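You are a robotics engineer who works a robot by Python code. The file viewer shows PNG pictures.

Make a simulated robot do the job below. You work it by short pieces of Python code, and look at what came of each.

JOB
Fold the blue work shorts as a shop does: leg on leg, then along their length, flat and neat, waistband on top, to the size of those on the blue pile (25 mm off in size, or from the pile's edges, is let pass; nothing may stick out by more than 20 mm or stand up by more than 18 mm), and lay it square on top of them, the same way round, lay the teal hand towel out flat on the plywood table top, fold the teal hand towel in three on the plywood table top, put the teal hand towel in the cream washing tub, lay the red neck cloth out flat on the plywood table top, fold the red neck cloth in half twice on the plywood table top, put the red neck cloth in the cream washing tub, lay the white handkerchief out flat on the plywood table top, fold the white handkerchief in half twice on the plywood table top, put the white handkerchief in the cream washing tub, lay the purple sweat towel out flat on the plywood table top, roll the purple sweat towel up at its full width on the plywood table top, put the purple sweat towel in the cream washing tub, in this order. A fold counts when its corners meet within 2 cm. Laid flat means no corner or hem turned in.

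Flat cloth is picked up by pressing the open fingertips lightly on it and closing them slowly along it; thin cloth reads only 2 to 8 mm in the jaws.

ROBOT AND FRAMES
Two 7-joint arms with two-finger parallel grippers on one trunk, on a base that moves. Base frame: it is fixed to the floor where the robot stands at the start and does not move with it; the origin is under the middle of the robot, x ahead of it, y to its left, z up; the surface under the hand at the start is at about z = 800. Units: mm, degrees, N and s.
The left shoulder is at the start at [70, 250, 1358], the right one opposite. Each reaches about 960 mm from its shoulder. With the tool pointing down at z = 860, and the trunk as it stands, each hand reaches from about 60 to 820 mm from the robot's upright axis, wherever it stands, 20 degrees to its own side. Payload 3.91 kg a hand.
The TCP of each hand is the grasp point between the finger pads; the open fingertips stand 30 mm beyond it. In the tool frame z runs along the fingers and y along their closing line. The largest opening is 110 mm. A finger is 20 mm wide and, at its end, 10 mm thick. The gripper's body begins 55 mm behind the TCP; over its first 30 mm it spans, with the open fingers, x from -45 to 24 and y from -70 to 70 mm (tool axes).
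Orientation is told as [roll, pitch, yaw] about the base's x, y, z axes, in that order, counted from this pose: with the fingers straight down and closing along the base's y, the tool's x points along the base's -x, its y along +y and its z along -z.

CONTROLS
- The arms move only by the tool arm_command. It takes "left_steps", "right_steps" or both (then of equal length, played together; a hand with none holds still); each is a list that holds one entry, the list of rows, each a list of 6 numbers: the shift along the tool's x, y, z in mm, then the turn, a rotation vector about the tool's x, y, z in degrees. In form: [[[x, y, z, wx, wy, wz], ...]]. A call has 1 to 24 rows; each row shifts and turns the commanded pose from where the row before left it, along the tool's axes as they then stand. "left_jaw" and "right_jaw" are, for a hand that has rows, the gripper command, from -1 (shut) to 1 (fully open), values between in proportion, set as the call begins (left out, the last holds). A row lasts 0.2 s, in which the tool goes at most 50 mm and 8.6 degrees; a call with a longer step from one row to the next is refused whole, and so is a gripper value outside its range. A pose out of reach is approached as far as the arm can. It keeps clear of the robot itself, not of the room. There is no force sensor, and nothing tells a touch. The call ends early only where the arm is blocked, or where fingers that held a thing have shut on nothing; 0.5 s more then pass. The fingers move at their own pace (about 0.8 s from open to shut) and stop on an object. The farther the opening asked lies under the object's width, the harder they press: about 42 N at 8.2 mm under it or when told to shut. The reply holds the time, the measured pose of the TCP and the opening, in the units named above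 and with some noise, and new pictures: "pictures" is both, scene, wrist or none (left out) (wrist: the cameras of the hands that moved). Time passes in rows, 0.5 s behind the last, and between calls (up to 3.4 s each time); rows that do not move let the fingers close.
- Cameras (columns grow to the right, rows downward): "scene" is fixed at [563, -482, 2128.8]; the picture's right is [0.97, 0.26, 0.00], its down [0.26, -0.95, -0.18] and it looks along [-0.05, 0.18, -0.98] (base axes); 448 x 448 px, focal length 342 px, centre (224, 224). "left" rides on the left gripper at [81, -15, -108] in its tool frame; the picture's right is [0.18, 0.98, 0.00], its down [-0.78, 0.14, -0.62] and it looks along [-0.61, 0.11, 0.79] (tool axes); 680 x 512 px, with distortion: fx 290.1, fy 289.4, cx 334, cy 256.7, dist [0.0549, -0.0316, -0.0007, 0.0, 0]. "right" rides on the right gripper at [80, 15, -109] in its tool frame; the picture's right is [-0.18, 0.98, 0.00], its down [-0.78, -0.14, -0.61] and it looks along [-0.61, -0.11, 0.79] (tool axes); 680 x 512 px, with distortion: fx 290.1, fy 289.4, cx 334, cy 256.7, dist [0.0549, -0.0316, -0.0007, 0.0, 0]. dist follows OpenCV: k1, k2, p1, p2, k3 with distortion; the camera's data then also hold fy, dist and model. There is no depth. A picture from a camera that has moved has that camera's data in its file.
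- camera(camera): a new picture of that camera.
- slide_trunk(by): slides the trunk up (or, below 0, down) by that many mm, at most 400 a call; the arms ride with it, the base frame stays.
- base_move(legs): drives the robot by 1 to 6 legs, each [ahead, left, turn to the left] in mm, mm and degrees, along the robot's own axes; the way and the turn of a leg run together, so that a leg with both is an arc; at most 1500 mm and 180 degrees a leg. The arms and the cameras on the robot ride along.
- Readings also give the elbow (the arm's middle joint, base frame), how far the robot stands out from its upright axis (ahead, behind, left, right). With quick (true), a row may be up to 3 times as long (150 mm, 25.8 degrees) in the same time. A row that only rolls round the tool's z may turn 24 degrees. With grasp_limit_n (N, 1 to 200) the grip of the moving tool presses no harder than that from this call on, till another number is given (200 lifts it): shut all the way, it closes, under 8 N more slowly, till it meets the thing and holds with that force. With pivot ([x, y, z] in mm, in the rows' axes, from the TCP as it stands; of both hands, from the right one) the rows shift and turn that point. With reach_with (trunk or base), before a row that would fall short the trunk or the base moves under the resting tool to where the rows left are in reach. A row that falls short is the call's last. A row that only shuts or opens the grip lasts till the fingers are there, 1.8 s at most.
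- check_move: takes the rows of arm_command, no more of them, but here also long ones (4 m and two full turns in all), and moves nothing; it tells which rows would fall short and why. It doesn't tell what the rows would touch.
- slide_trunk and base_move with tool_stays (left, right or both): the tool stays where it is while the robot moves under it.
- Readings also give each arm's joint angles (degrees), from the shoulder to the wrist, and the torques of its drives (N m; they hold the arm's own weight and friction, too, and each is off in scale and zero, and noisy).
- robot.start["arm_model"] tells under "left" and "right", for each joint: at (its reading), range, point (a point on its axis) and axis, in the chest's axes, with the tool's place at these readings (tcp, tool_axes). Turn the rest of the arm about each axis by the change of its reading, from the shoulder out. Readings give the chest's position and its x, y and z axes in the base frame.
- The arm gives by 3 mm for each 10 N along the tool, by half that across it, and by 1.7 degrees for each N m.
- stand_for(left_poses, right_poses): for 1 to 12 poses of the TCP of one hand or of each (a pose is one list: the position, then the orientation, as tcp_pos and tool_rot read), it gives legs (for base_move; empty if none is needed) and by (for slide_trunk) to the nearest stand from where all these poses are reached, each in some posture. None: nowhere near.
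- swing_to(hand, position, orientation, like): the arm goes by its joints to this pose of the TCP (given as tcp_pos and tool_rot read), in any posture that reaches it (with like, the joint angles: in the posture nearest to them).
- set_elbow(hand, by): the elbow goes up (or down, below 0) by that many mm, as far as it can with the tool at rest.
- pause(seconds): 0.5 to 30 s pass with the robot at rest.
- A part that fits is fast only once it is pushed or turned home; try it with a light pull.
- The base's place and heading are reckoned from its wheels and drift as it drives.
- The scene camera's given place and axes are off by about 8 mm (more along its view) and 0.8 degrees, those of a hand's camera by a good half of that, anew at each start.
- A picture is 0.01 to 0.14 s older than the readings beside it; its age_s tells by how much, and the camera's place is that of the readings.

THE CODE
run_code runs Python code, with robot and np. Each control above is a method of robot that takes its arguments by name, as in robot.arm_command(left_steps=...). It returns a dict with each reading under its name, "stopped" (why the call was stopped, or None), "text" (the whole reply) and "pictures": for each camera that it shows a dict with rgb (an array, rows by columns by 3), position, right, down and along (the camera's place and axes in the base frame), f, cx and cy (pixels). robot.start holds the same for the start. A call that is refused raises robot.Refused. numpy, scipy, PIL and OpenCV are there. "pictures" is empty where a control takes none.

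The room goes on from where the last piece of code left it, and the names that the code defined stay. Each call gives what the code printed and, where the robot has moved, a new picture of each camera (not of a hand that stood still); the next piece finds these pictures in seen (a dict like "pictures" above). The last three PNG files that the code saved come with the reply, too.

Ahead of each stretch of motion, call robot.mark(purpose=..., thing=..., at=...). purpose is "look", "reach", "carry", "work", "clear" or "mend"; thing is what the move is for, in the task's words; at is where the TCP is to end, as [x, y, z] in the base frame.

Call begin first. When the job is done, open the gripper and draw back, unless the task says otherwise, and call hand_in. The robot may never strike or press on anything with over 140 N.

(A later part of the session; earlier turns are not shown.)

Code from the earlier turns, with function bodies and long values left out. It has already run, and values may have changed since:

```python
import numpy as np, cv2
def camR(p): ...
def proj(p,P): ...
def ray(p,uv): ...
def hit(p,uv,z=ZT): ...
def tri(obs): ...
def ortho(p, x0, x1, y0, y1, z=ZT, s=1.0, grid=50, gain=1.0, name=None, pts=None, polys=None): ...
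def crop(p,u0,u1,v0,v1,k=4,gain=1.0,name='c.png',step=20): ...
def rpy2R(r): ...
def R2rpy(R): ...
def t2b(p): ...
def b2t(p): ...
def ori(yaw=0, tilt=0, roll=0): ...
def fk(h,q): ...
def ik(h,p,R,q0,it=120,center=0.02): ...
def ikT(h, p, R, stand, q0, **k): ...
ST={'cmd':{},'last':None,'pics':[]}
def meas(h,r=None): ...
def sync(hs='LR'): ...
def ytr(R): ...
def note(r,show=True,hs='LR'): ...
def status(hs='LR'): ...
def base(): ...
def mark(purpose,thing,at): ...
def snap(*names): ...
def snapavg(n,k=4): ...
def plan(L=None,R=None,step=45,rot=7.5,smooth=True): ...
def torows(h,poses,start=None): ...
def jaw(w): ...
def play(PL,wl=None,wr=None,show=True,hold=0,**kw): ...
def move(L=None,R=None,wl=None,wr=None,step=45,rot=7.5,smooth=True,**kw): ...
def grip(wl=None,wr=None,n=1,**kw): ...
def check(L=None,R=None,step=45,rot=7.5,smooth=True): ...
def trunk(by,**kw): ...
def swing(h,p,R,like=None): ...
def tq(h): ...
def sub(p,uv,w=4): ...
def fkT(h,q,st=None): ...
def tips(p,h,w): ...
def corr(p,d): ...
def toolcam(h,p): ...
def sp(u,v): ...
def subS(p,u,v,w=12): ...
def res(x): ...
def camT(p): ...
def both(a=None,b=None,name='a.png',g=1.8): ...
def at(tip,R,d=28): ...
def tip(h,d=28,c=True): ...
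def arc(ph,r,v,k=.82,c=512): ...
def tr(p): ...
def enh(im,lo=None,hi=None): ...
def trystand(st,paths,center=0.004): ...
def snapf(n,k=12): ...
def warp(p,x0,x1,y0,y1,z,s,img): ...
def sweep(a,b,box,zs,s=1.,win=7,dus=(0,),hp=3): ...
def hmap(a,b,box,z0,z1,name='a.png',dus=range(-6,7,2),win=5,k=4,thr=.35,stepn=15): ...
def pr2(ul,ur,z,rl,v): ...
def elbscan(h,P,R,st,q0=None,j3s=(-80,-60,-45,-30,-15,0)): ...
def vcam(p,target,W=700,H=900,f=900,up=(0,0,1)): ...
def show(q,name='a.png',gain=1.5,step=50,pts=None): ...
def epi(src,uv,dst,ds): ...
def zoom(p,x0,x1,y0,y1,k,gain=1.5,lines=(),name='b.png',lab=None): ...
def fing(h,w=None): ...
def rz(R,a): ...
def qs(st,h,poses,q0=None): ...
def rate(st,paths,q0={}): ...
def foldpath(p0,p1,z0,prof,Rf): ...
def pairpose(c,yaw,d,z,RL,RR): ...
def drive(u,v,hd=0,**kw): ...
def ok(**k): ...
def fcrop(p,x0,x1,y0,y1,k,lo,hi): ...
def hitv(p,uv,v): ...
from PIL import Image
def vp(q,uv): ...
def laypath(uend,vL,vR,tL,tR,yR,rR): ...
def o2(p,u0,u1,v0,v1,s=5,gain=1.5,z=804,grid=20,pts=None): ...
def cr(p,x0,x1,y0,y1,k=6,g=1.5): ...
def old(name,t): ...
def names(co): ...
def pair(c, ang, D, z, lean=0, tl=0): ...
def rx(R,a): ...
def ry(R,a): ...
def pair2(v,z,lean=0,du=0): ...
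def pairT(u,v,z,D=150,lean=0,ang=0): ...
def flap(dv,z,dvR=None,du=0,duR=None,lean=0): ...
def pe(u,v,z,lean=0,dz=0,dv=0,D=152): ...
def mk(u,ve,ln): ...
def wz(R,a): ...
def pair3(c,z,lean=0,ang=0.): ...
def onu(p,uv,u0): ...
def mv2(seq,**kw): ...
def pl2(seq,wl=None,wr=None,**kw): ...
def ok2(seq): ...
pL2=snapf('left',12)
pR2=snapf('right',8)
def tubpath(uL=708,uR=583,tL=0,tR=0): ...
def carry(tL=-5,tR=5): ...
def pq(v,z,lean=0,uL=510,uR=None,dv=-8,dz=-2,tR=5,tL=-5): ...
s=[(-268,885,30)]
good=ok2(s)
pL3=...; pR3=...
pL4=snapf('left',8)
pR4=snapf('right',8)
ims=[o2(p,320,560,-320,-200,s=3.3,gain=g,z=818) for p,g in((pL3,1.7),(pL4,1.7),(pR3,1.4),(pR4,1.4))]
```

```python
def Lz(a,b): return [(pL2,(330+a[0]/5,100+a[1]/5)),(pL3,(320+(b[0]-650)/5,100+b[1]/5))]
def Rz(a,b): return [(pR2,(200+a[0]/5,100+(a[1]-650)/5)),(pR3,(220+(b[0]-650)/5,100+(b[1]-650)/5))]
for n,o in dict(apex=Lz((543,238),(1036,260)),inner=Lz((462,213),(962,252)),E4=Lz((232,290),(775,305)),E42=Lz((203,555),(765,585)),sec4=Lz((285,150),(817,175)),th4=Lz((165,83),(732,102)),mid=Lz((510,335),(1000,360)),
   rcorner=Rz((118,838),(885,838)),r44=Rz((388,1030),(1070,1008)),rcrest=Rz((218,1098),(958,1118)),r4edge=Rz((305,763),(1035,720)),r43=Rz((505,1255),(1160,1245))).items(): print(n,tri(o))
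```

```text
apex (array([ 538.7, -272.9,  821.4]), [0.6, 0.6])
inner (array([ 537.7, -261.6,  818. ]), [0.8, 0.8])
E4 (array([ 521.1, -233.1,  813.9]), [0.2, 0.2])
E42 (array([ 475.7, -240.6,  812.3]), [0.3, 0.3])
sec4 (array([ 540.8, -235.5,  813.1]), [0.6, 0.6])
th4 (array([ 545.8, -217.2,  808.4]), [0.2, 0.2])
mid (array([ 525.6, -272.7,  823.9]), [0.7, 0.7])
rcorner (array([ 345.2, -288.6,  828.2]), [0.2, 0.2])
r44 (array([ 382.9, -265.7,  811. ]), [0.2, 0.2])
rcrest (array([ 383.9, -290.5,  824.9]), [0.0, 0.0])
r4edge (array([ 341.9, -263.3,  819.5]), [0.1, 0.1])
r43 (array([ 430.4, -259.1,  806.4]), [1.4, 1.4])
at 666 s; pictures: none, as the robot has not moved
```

```python
def RL_(lean,ang=6,t=-5): return wz(rx(ori(-180,t,0),lean),ang)
def RR_(lean,ang=6,t=5): return wz(rx(ori(0,t,0),lean),ang)
Lp=[at((512,-296,850),RL_(46)),at((514,-294,824),RL_(48)),at((512,-274,823),RL_(48)),at((510,-254,823),RL_(48))]
Rp=[at((381,-286,868),RR_(18,3,3)),at((380,-288.5,850),RR_(8,3,1)),at((380,-288.5,840),RR_(3,3,0)),at((380,-288.5,832),RR_(3,3,0))]
good=ok(L=Lp,R=Rp)
if good:
    mark('reach','red neck cloth',Lp[-1][0])
    move(L=Lp,R=Rp,wl=30,wr=38,step=18)
    pL5=snapf('left',8);pR5=snapf('right',8)
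    Image.fromarray(np.vstack([cr(pL5,200,480,110,270,5,2.0),cr(pR5,200,480,110,270,5,1.4)])).save('b.png')
```

```text
5 rows: right hand would fall short: row 4, 5 (row 4: the arm would meet the robot's body; short by 13.0 mm and 7.0 degrees; no clear posture reaches the last pose from here; it does with the base 71.0 mm ahead and 71.0 to the left; it does with the tool turned by [30.0, -2.0, 0.0] degrees about the base axes; with reach_with the robot looks for a place from which the rows are in reach)
at 666 s; pictures: scene
```

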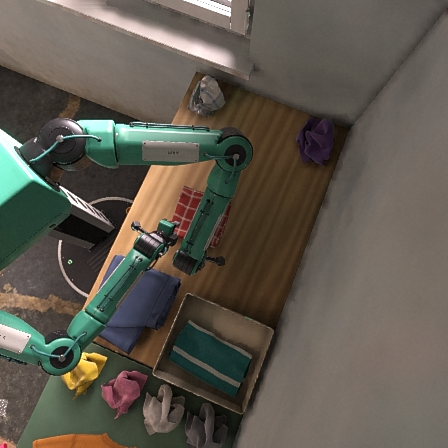

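```python
for ch in (1357,1280,1200):
    for lean,t in ((3,0),(10,0),(16,0),(10,10),(22,0)):
        print(ch,lean,t,end=' ')
        rate((-26,-439.7,-25.9,ch),{'R':[at((380,-288,868),RR_(20,3,3)),at((380,-288.5,830),RR_(lean,3,t)),at((380,-288.5,803),RR_(lean,3,t)),at((380,-270,803),RR_(lean,3,t))]})
for lean in (8,12,16,20):
    print(lean,ok(R=[at((380,-288,868),RR_(24,3,3)),at((380,-288.5,830),RR_(lean,3,0)),at((380,-288.5,803),RR_(lean,3,0)),at((380,-270,803),RR_(lean,3,0))]))
```

```text
1357 3 0 (-26, -439.7, -25.9, 1357)  | R e62 j2 -23..-15 j4 56..78 j6 83 j7 57..69 elb v-709..-625 u185..251 z1059
1357 10 0 (-26, -439.7, -25.9, 1357)  | R e13 j2 -23..-15 j4 60..78 j6 76 j7 57..69 elb v-709..-630 u194..251 z1066
1357 16 0 (-26, -439.7, -25.9, 1357)  | R e0 j2 -20..-15 j4 62..78 j6 71 j7 56..69 elb v-709..-645 u195..251 z1063
1357 10 10 (-26, -439.7, -25.9, 1357)  | R e0 j2 -20..-15 j4 67..78 j6 73 j7 63..71 elb v-709..-637 u175..251 z1048
1357 22 0 (-26, -439.7, -25.9, 1357)  | R e0 j2 -18..-15 j4 64..78 j6 66 j7 53..69 elb v-709..-662 u190..251 z1056
1280 3 0 (-26, -439.7, -25.9, 1280)  | R e49 j2 -23..-16 j4 67..85 j6 89 j7 64..75 elb v-721..-643 u223..280 z1015
1280 10 0 (-26, -439.7, -25.9, 1280)  | R e4 j2 -23..-16 j4 70..85 j6 80 j7 65..75 elb v-721..-650 u237..280 z1030
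1280 16 0 (-26, -439.7, -25.9, 1280)  | R e0 j2 -20..-16 j4 73..85 j6 75 j7 64..75 elb v-721..-669 u234..280 z1024
1280 10 10 (-26, -439.7, -25.9, 1280)  | R e0 j2 -20..-16 j4 77..85 j6 80 j7 71..78 elb v-721..-658 u221..280 z1011
1280 22 0 (-26, -439.7, -25.9, 1280)  | R e0 j2 -17..-14 j4 75..85 j6 70 j7 62..75 elb v-721..-687 u227..280 z1015
1200 3 0 (-26, -439.7, -25.9, 1200)  | R e54 j2 -23..-16 j4 74..90 j6 92 j7 72..79 elb v-727..-664 u266..305 z989
1200 10 0 (-26, -439.7, -25.9, 1200)  | R e12 j2 -23..-16 j4 77..90 j6 83 j7 73..79 elb v-727..-670 u276..305 z1006
1200 16 0 (-26, -439.7, -25.9, 1200)  | R e0 j2 -20..-16 j4 80..90 j6 77 j7 72..79 elb v-727..-685 u277..305 z1005
1200 10 10 (-26, -439.7, -25.9, 1200)  | R e0 j2 -22..-16 j4 84..90 j6 82 j7 79..84 elb v-727..-672 u272..305 z998
1200 22 0 (-26, -439.7, -25.9, 1200)  | R e0 j2 -17..-15 j4 82..90 j6 72 j7 70..79 elb v-727..-703 u269..305 z992
5 rows: right hand would fall short: row 3, 4, 5 (row 3: the arm would meet the robot's body; short by 8.0 mm and 3.0 degrees; no clear posture reaches the last pose from here; it does with the base 0.0 mm ahead and 100.0 to the left; it does with the tool turned by [30.0, -2.0, 0.0] degrees about the base axes; with reach_with the robot looks for a place from which the rows are in reach)
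8 False
4 rows: right hand would fall short: row 3, 4 (row 3: the arm would meet the robot's body; short by 18.0 mm and 5.0 degrees; no clear posture reaches the last pose from here; it does with the base 71.0 mm ahead and 71.0 to the left; it does with the tool turned by [30.0, -2.0, 0.0] degrees about the base axes; with reach_with the robot looks for a place from which the rows are in reach)
12 False
4 rows: right hand would fall short: row 3, 4 (row 3: the arm would meet the robot's body; short by 10.0 mm and 1.0 degrees; the last pose is in reach with the trunk moved by -150.0 mm; with reach_with the robot looks for a place from which the rows are in reach)
16 False
3 rows: right hand would fall short: row 3 (row 3: the arm would meet the robot's body; short by 23.0 mm and 0.0 degrees; the last pose is in reach with the trunk moved by -100.0 mm; with reach_with the robot looks for a place from which the rows are in reach)
20 False
at 666 s; pictures: scene
```

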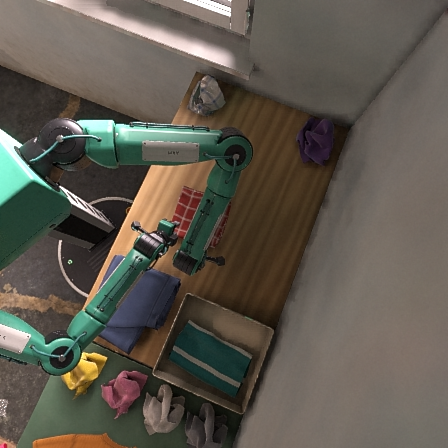

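```python
for st in [(-26,-440,-18,1357),(-26,-440,-14,1357),(-26,-440,-10,1357),(-26,-410,-15,1357),(-26,-400,-10,1357)]:
    rate(st,{'L':Lp,'R':[at((380,-288,868),RR_(20,3,3)),at((380,-288.5,830),RR_(3,3,0)),at((380,-288.5,803),RR_(3,3,0)),at((380,-270,803),RR_(3,3,0))]})
```

```text
(-26, -440, -18, 1357)  | L e0 j2 26..32 j4 83..88 j6 100 j7 -88..-86 elb v-169..-130 u475..489 z1201 | R e0 j2 -20..-8 j4 62..83 j6 80 j7 66..76 elb v-719..-619 u241..291 z1081
(-26, -440, -14, 1357)  | L e0 j2 21..27 j4 80..85 j6 100 j7 -90..-88 elb v-169..-131 u460..475 z1199 | R e0 j2 -17..-5 j4 65..86 j6 79 j7 70..80 elb v-723..-627 u264..310 z1083
(-26, -440, -10, 1357)  | L e0 j2 16..22 j4 76..82 j6 100 j7 -93..-90 elb v-170..-131 u445..459 z1195 | R e0 j2 -13..-1 j4 68..89 j6 79 j7 74..83 elb v-725..-633 u286..330 z1085
(-26, -410, -15, 1357)  | L e0 j2 18..24 j4 78..83 j6 100 j7 -89..-87 elb v-167..-129 u469..481 z1197 | R e0 j2 -13..-2 j4 70..89 j6 79 j7 70..79 elb v-721..-627 u265..305 z1082
(-26, -400, -10, 1357)  | L e0 j2 11..16 j4 72..77 j6 101 j7 -92..-90 elb v-166..-128 u449..460 z1192 | R e0 j2 -7..4 j4 75..94 j6 78 j7 75..83 elb v-724..-635 u293..329 z1086
at 666 s; pictures: none, as the robot has not moved
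```

```python
mark('reach','red neck cloth',Lp[-1][0])
drive(-26,-415,-12,tool_stays='both')
pL4=snapf('left',8);pR4=snapf('right',8)
ims=[o2(p,320,560,-320,-200,s=3.3,gain=g,z=818) for p,g in((pL3,1.7),(pL4,1.7),(pR3,1.4),(pR4,1.4))]
Image.fromarray(np.hstack(ims)).save('a.png')
def shift(p,q,box,z=812):
    a=o2(p,*box,s=4,gain=1.5,z=z,grid=10000);b=o2(q,*box,s=4,gain=1.5,z=z,grid=10000)
    g=lambda x:(x[...,1].astype(np.float32))
    m=60;r=cv2.matchTemplate(g(b),g(a)[m:-m,m:-m],cv2.TM_CCOEFF_NORMED);y,x=np.unravel_index(r.argmax(),r.shape)
    return np.array([-(y-m)/4,-(x-m)/4]),r.max()
import cv2
print(shift(pL3,pL4,(495,560,-290,-170)),shift(pR3,pR4,(325,405,-310,-190)))
Image.fromarray(np.hstack(ims)).save('a.png')
```

```text
L t 668.8 [ 506.8 -282.6  909.1] [-179.8   -4.7  -30. ] err [0. 0. 0.] 0.0 w 29.4 q [  76   32 -116  101   64  -91  -91] elb [ 459.  -58. 1262.]
R t 668.8 [ 377.8 -291.8  907.6] [ 0.4  5.3 30.1] err [0. 0. 0.] 0.0 w 30.1 q [  60    3 -104   96   52  -49   92] elb [ 327. -747. 1155.]
base [ -28.8 -412.   -11.8 1356.7]
(array([ 0.2, -5. ]), np.float32(0.9841028)) (array([ 0.5, -3.5]), np.float32(0.9916615))
at 669 s; pictures: scene, a.png
```

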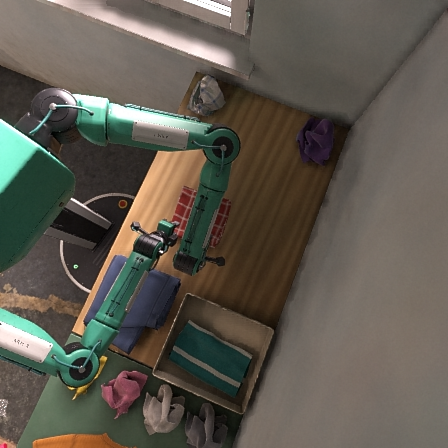

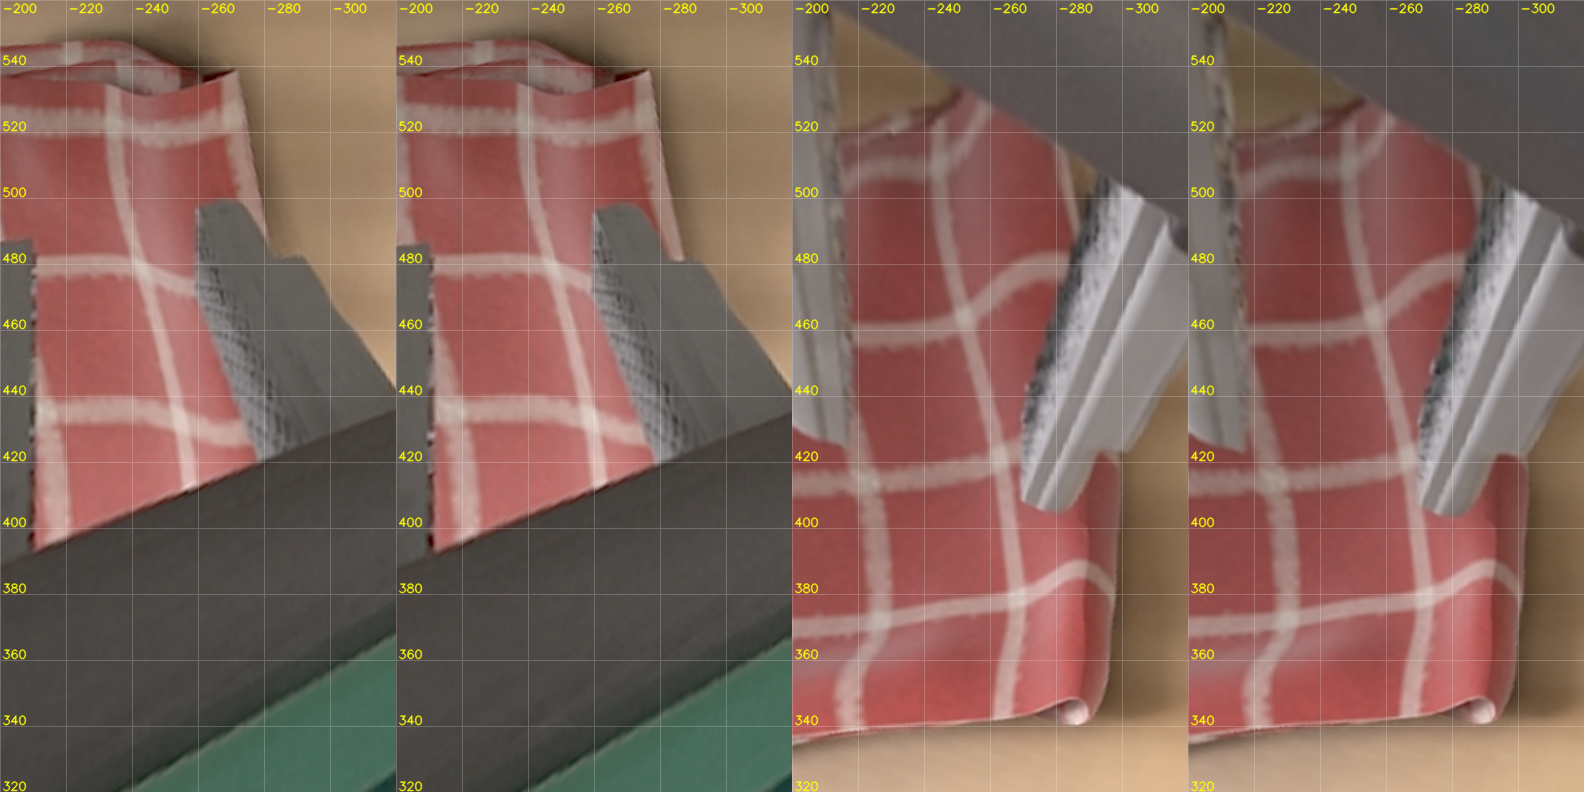

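```python
Lp=[at((512,-296,850),RL_(46)),at((514,-293,824),RL_(48)),at((512,-273,823),RL_(48)),at((510,-253,823),RL_(48))]
Rp=[at((381,-285,868),RR_(18,3,3)),at((380,-286,850),RR_(8,3,1)),at((380,-286,840),RR_(3,3,0)),at((380,-286,830),RR_(3,3,0))]
good=ok(L=Lp,R=Rp)
if good:
    mark('reach','red neck cloth',Lp[-1][0])
    move(L=Lp,R=Rp,wl=30,wr=38,step=18)
    pL5=snapf('left',8);pR5=snapf('right',8)
    Image.fromarray(np.vstack([cr(pL5,200,480,110,270,5,2.0),cr(pR5,200,480,110,270,5,1.4)])).save('b.png')
```

```text
5 rows: every row is in reach
L t 670.6 [ 509.5 -275.6  842.3] [-174.3   -4.8  -47.7] err [-0.2 -1.7  0.6] 0.4 w 29.4 q [  68   21 -120   81   66  -99  -90] elb [ 459. -133. 1206.]
R t 670.6 [ 379.5 -287.5  858.3] [ 2.9 -0.   3.3] err [-0.6 -0.1  0.3] 0.3 w 38.1 q [  63  -12 -112   79   66  -68   85] elb [ 346. -645. 1176.]
at 671 s; pictures: scene, right, left, b.png
```

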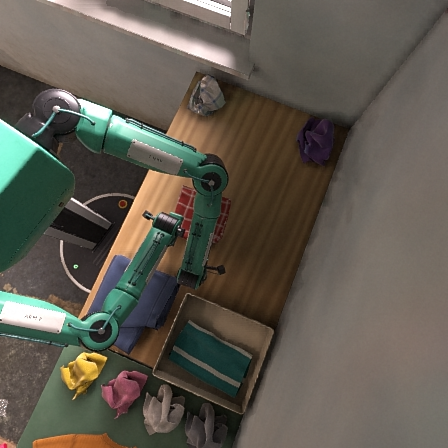

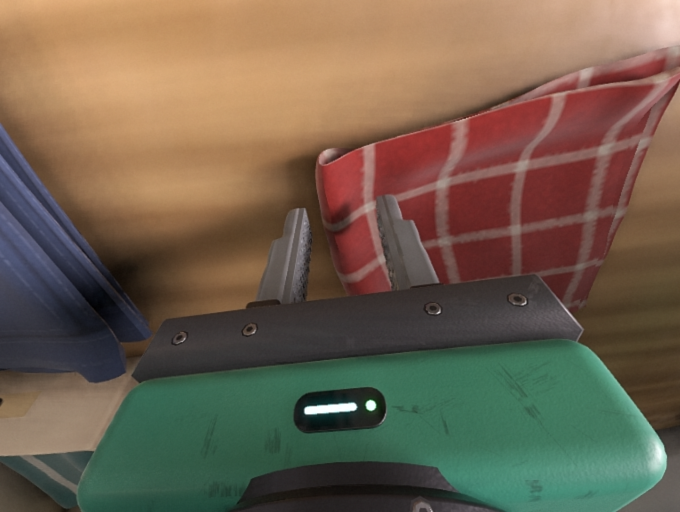

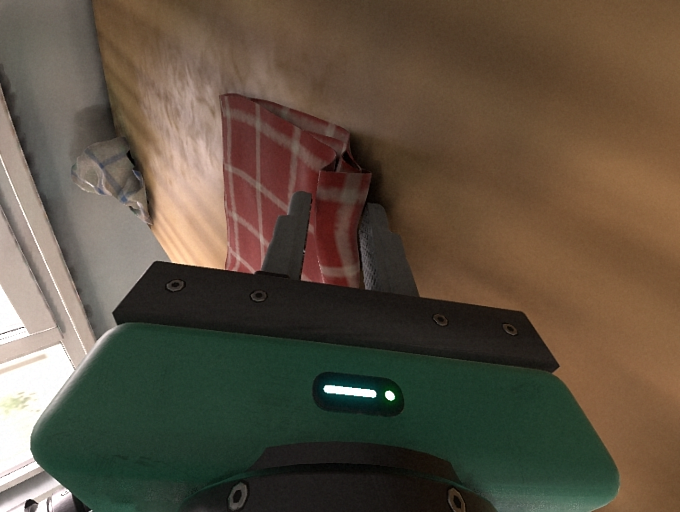

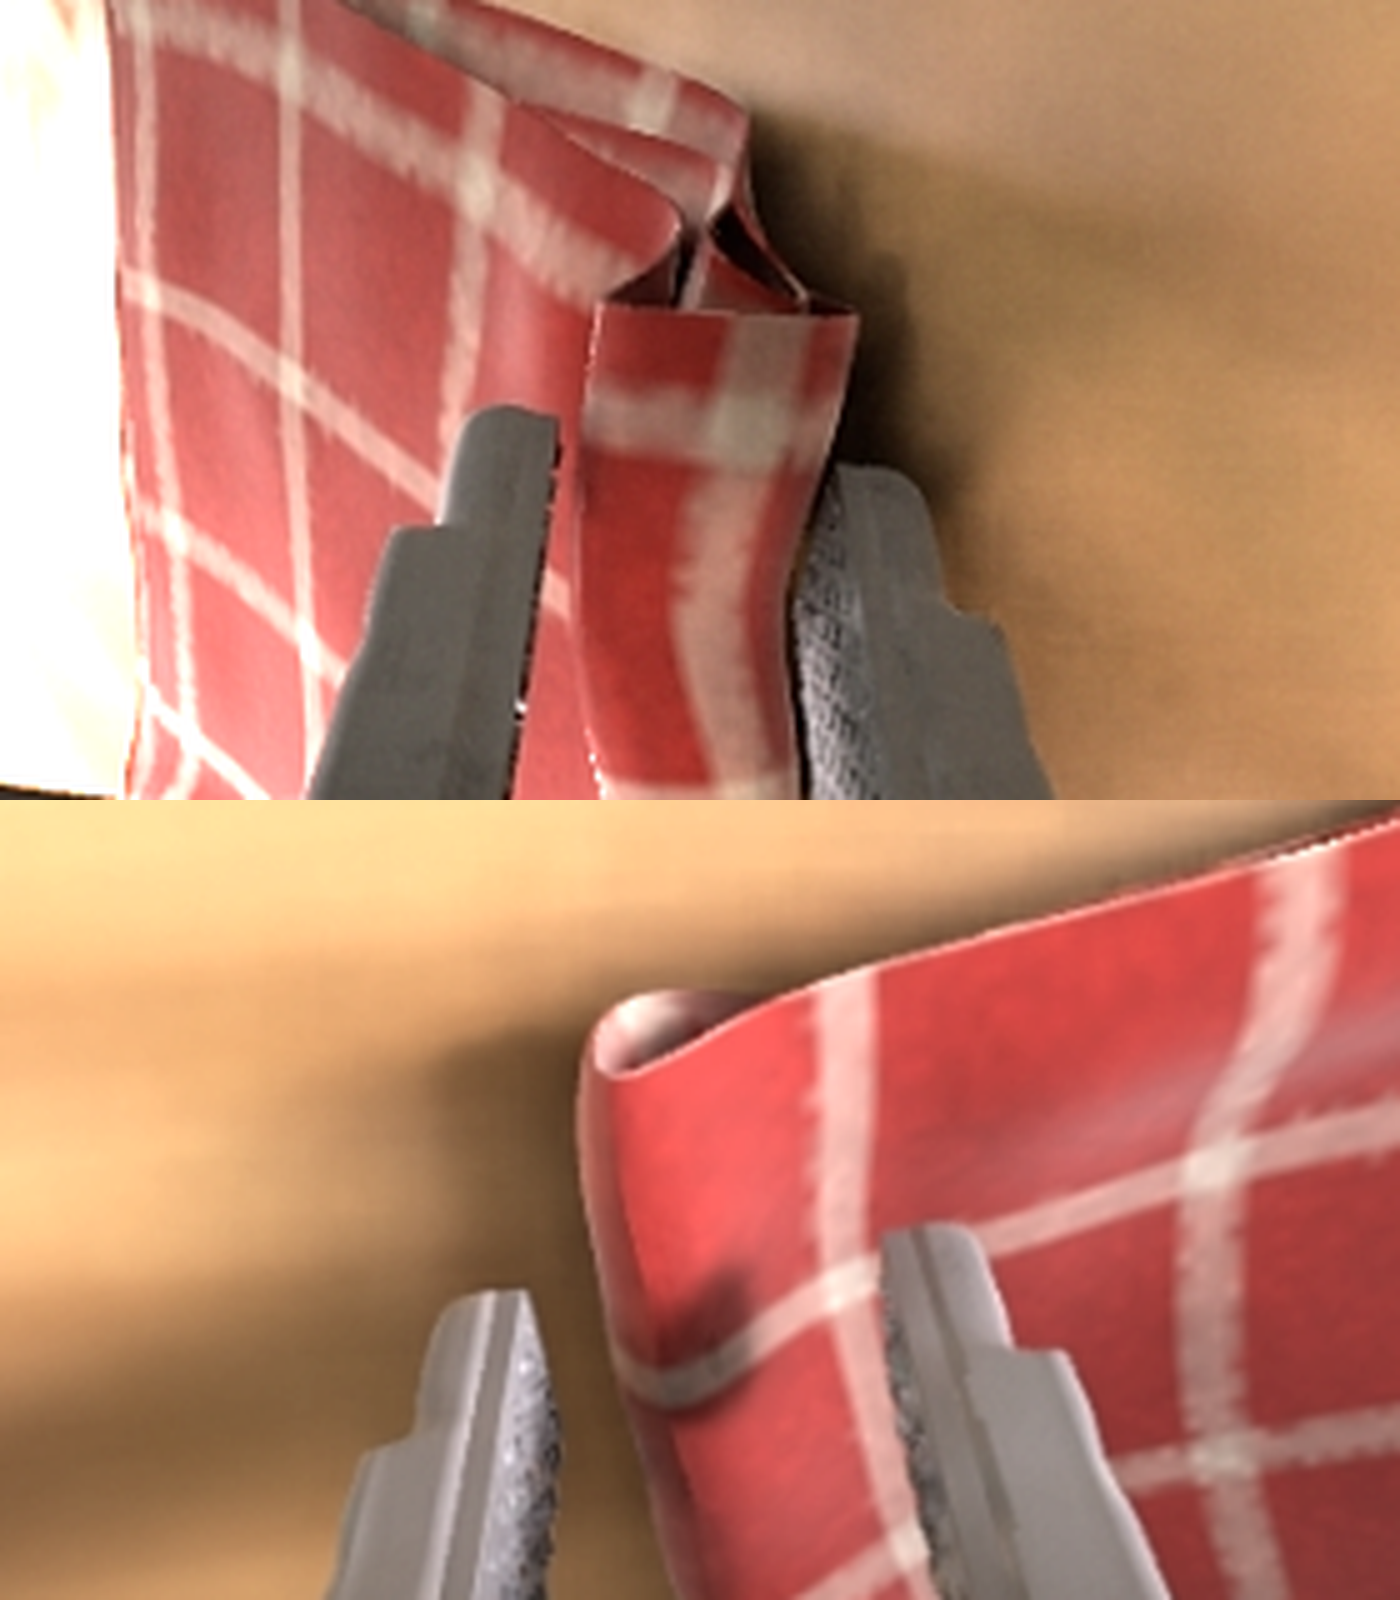

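```python
T=tip('L',30,False);Rm=meas('L')[1];a_=Rm[:,2];n_=-Rm[:,1] if Rm[1,1]<0 else Rm[:,1]
print(T,a_,n_)
for n,(x,y),u0 in [('knee',(598,305),536),('apex',(857,315),539),('neck',(682,225),536),('inner',(806,298),538),('neck2',(712,215),540),('th bend',(748,115),546),('E4',(490,92),536),('apex at finger',(790,600),505),('apex at finger',(815,490),520),('knee at finger',(580,560),510)]:
    P=np.array(onu(pL5,(200+x/5,110+y/5),u0));P=P[:3] if P.ndim==1 else P[0]
    print(n,P.round(1),'depth',round(-(P-T)@a_,1),'n',round((P-T)@n_,1))
a=o2(pL5,440,570,-290,-50,s=5,gain=1.6,z=806)
```

```text
[ 509.8 -253.3  822.2] [ 0.   0.7 -0.7] [-0.1  0.7  0.7]
knee [ 536.  -249.   840.1] depth 8.6 n 14.4
apex [ 539.  -261.8  817.1] depth 2.6 n -11.4
neck [ 536.  -233.1  814.5] depth -20.4 n 6.1
inner [ 538.  -255.5  817.9] depth -1.5 n -6.5
neck2 [ 540.  -239.7  817.4] depth -13.6 n 3.5
th bend [ 546.  -227.6  802.4] depth -32.7 n 0.2
E4 [ 536. -193.  812.] depth -51.8 n 31.1
apex at finger [ 505.  -263.9  814.4] depth 2.7 n -12.5
apex at finger [ 520.  -263.8  816.9] depth 4.2 n -11.6
knee at finger [ 510.  -254.1  839.6] depth 12.3 n 12.3
at 671 s; pictures: a.png
```

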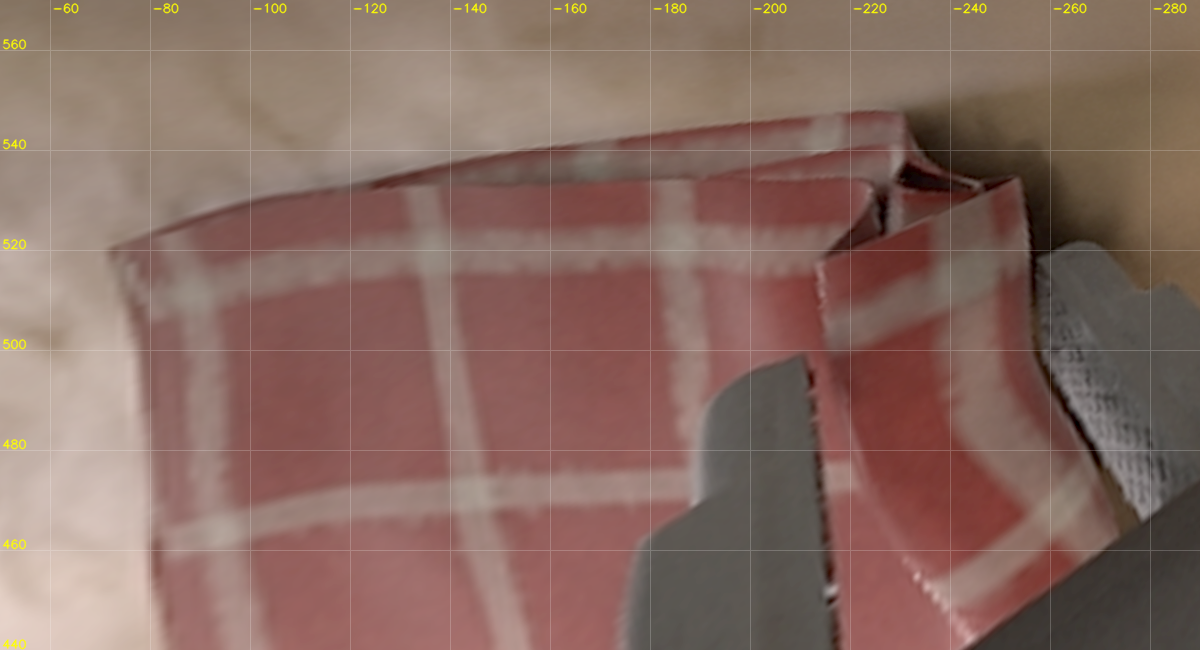

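```python
mark('reach','red neck cloth',at((380,-268,801.5),RR_(3,3,0))[0])
Lp=[at((511,-266,823),RL_(48)),at((512,-280,823),RL_(48)),at((512,-290,825),RL_(48)),at((512,-290,825),RL_(48))]
Rp=[at((380,-286,818),RR_(1.2,3,0)),at((380,-286,808),RR_(1.2,3,0)),at((380,-286,803.5),RR_(1.2,3,0)),at((380,-286,801.5),RR_(1.2,3,0))]
play({'L':Lp,'R':Rp})
play({'R':[at((380,-280,801.5),RR_(1.8,3,0)),at((380,-276,801.5),RR_(2.2,3,0))]},wr=18,grasp_limit_n=30)
pL6=snapf('left',8);pR6=snapf('right',8)
Image.fromarray(np.vstack([cr(pL6,200,480,110,270,5,2.0),cr(pR6,200,480,110,270,5,1.4)])).save('b.png')
```

```text
L t 671.9 [ 511.4 -310.7  843.2] [-174.3   -4.8  -47.9] err [-0.3  0.2 -0.5] 0.2 w 29.4 q [  68   16 -119   77   68 -100  -90] elb [ 460. -165. 1202.]
R t 671.9 [ 380.1 -285.6  832.3] [ 2.9 -0.   1.2] err [0.1 1.  2.8] 0.1 w 38.1 q [  61  -14 -113   74   65  -68   84] elb [ 338. -631. 1163.]
R t 672.7 [ 380.3 -276.6  832.4] [2.8 0.1 2.2] err [0.2 0.4 2.9] 0.2 w 17.0 q [  60  -14 -113   73   65  -67   84] elb [ 336. -627. 1161.]
at 673 s; pictures: scene, right, left, b.png
```

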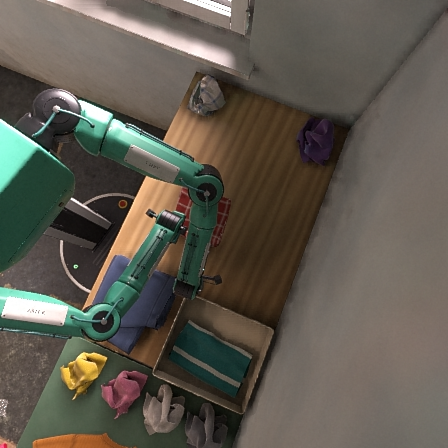

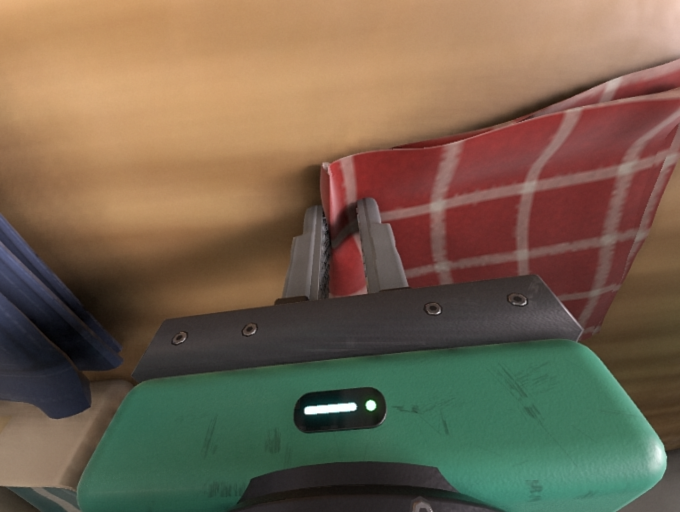

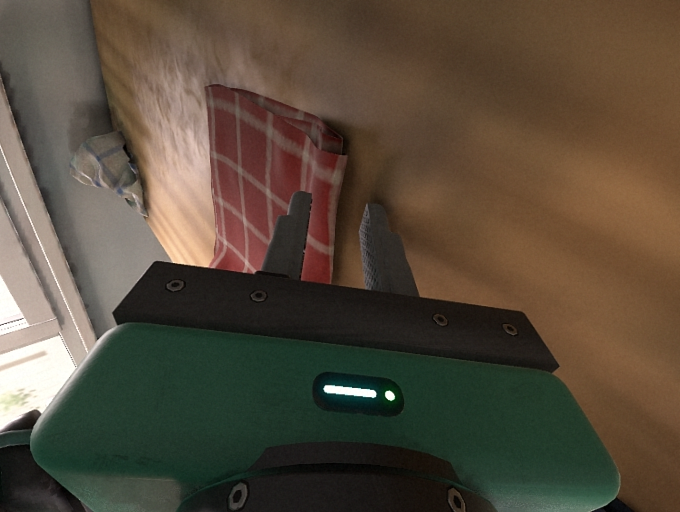

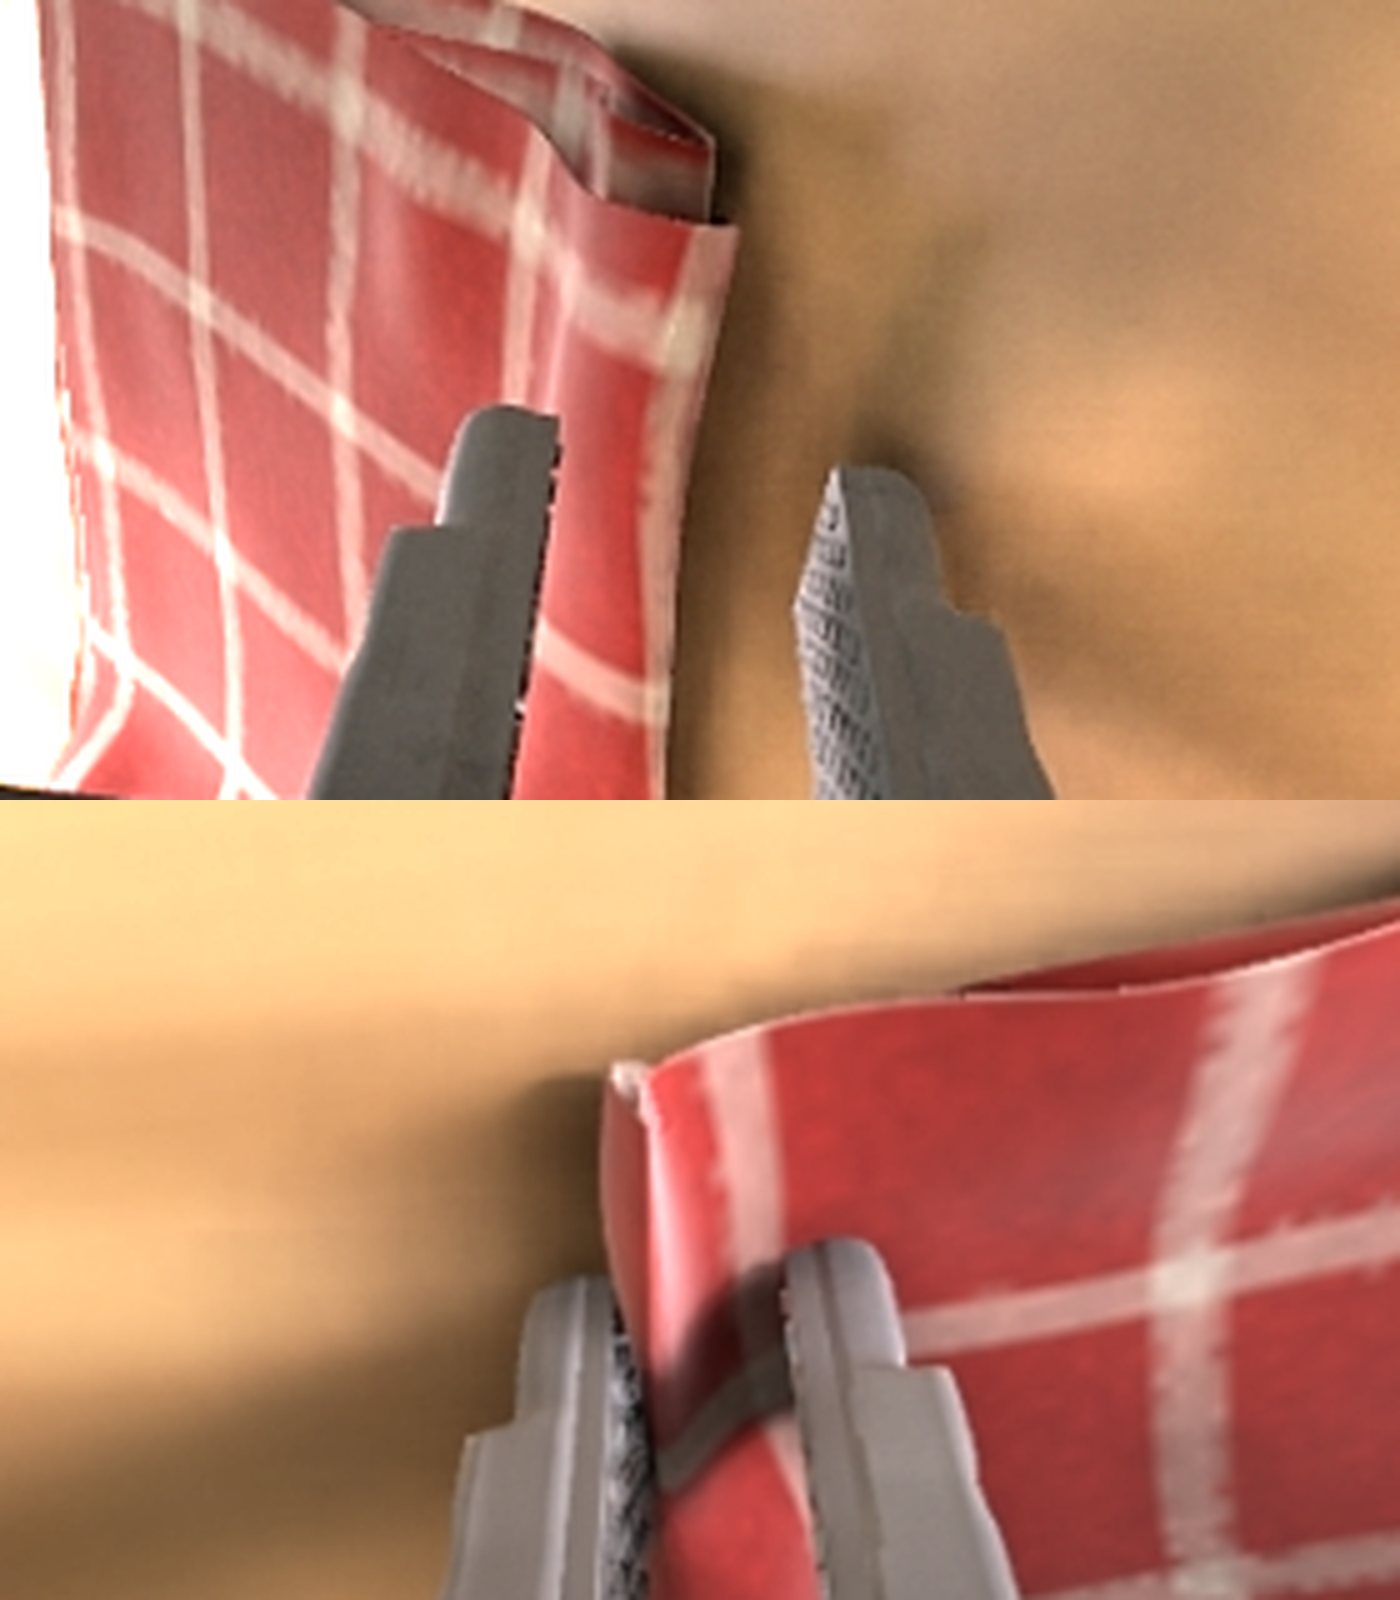

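```python
play({'R':[at((380,-271,801.8),RR_(2.8,3,0)),at((380,-269,802),RR_(3,3,0))]},wr=0,grasp_limit_n=30,hold=1)
pR7=snapf('right',4)
mark('carry','red neck cloth',at((381,-272,852),RR_(38,5,3))[0])
move(R=[at((380,-268,815),RR_(10,3,0)),at((381,-266,835),RR_(25,4,2)),at((381,-268,852),RR_(38,5,3))],step=16)
pL6=snapf('left',8);pR6=snapf('right',8)
Image.fromarray(np.vstack([cr(pL6,200,480,70,230,5,2.0),cr(pR7,200,480,110,270,5,1.4)])).save('b.png')
```

```text
R t 673.5 [ 380.8 -270.6  832.4] [2.8 0.1 2.9] err [ 0.7 -0.2  2.4] 0.2 w 3.5 q [  60  -15 -112   73   65  -67   83] elb [ 334. -623. 1159.]
R t 675.0 [ 380.9 -285.6  875.2] [ 4.7  2.9 38.3] err [-0.1 -0.3  1.2] 0.4 w 3.2 q [  56    4 -104   89   63  -37   74] elb [ 312. -752. 1132.]
at 675 s; pictures: scene, right, b.png
```

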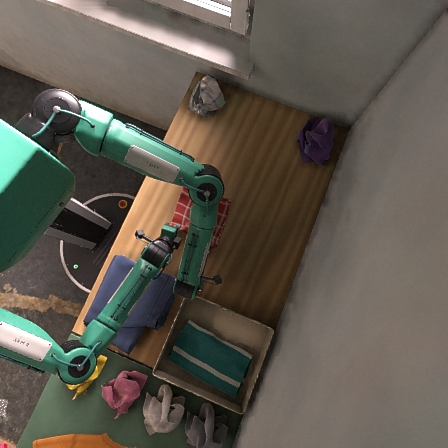

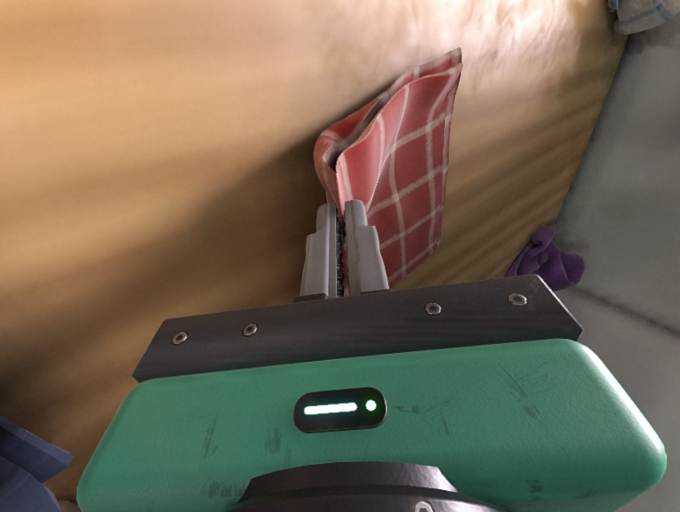

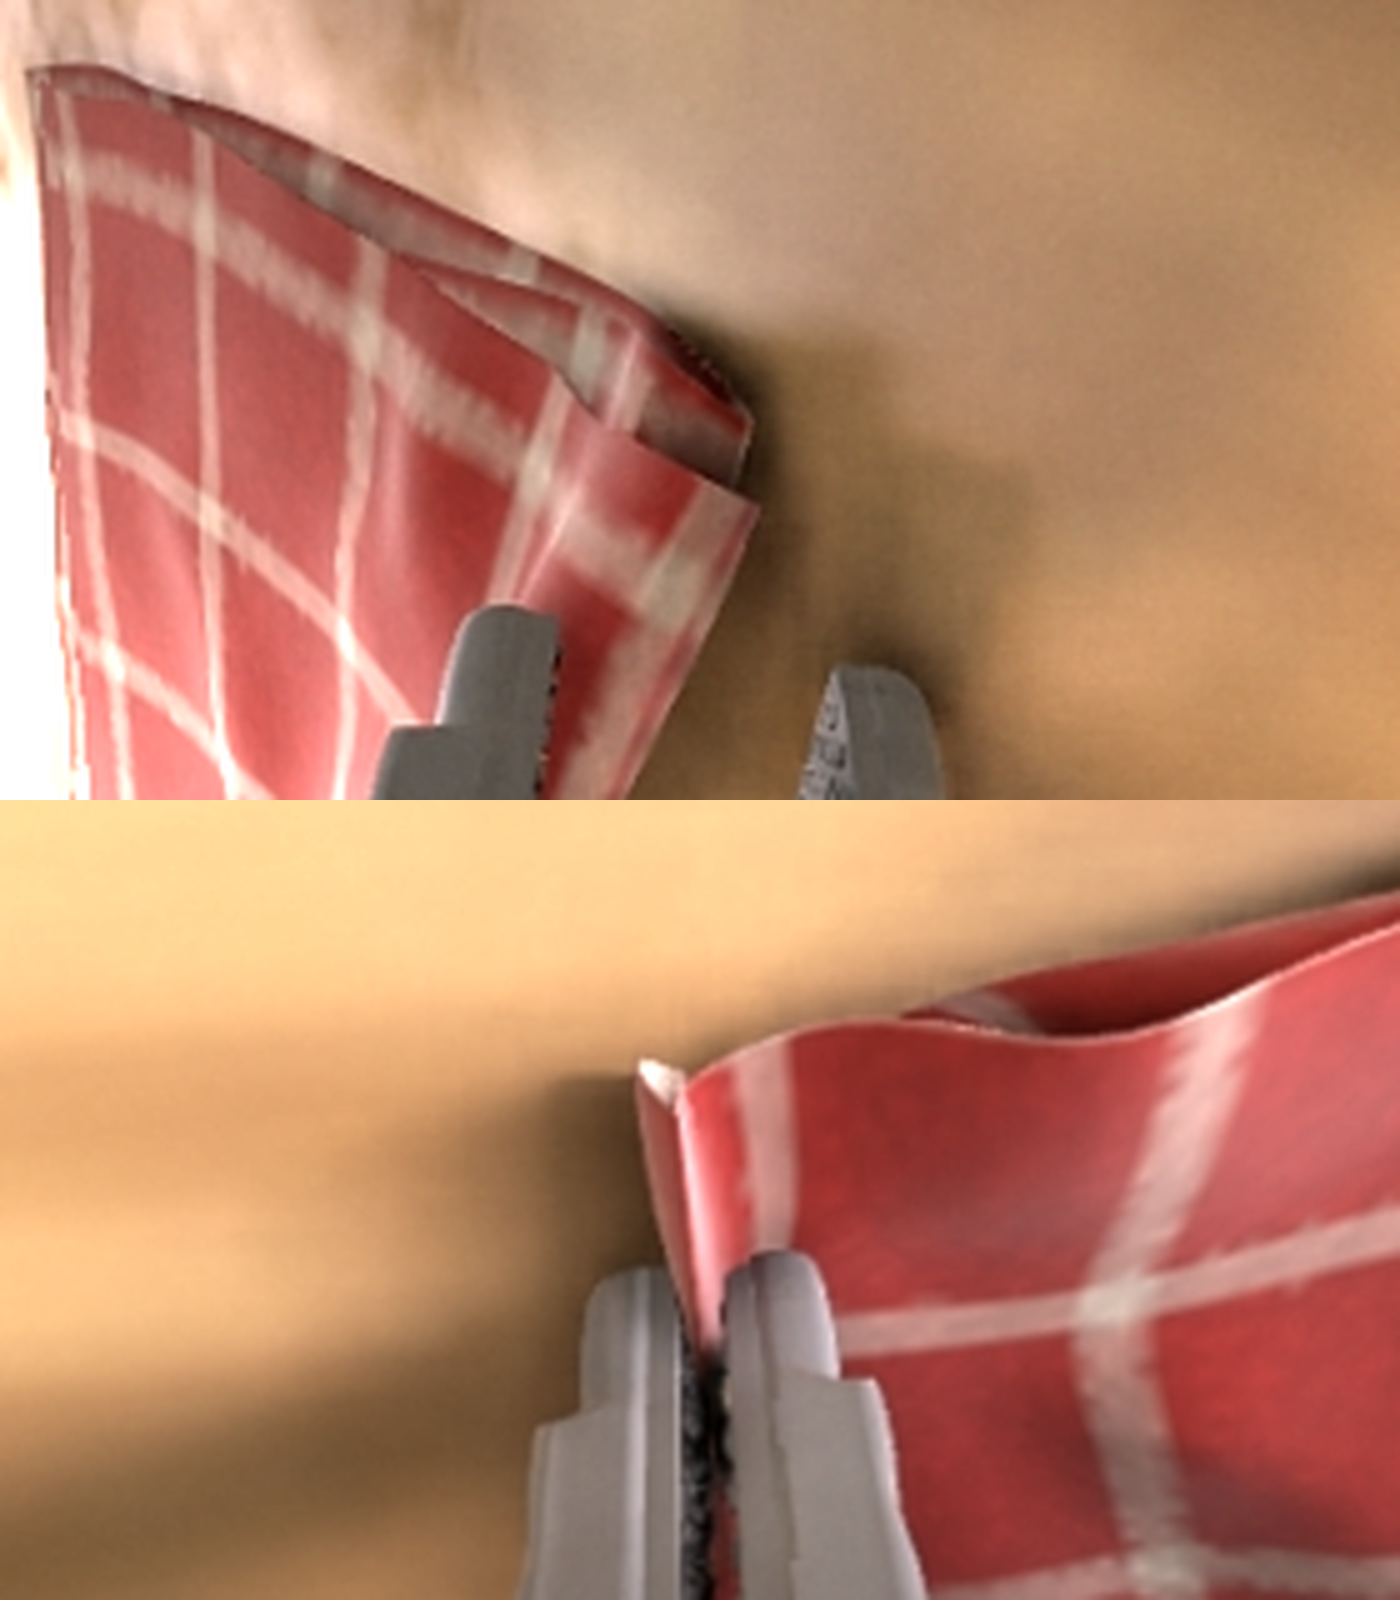

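```python
def frame(f,a):
    f=np.array(f,float);f/=np.linalg.norm(f);a=np.array(a,float);a-=f*(a@f);a/=np.linalg.norm(a)
    return np.column_stack([f,np.cross(a,f),a])
print(RL_(48).round(2))
RLs=frame((0.95,0.08,-0.27),(0,0.74,-0.67));print(RLs.round(2))
Lp=[at((500,-291,828),RLs)]
good=ok(L=Lp)
if good:
    mark('reach','red neck cloth',Lp[0][0])
    move(L=Lp,rot=6)
    pL7=snapf('left',8)
    Image.fromarray(np.vstack([cr(pL6,200,480,110,270,5,2.0),cr(pL7,200,480,110,270,5,2.0)])).save('b.png')
```

```text
[[ 1.   0.1  0. ]
 [ 0.  -0.7  0.8]
 [ 0.1 -0.7 -0.7]]
[[ 1.  -0.1 -0.2]
 [ 0.1 -0.7  0.7]
 [-0.3 -0.7 -0.6]]
3 rows: every row is in reach
L t 676.4 [ 506.6 -312.   845.4] [167.1  23.6 -47.2] err [-0.2 -0.2 -0.1] 0.1 w 29.4 q [  66   15 -115   69   79 -105 -107] elb [ 455. -173. 1190.]
at 676 s; pictures: scene, left, b.png
```

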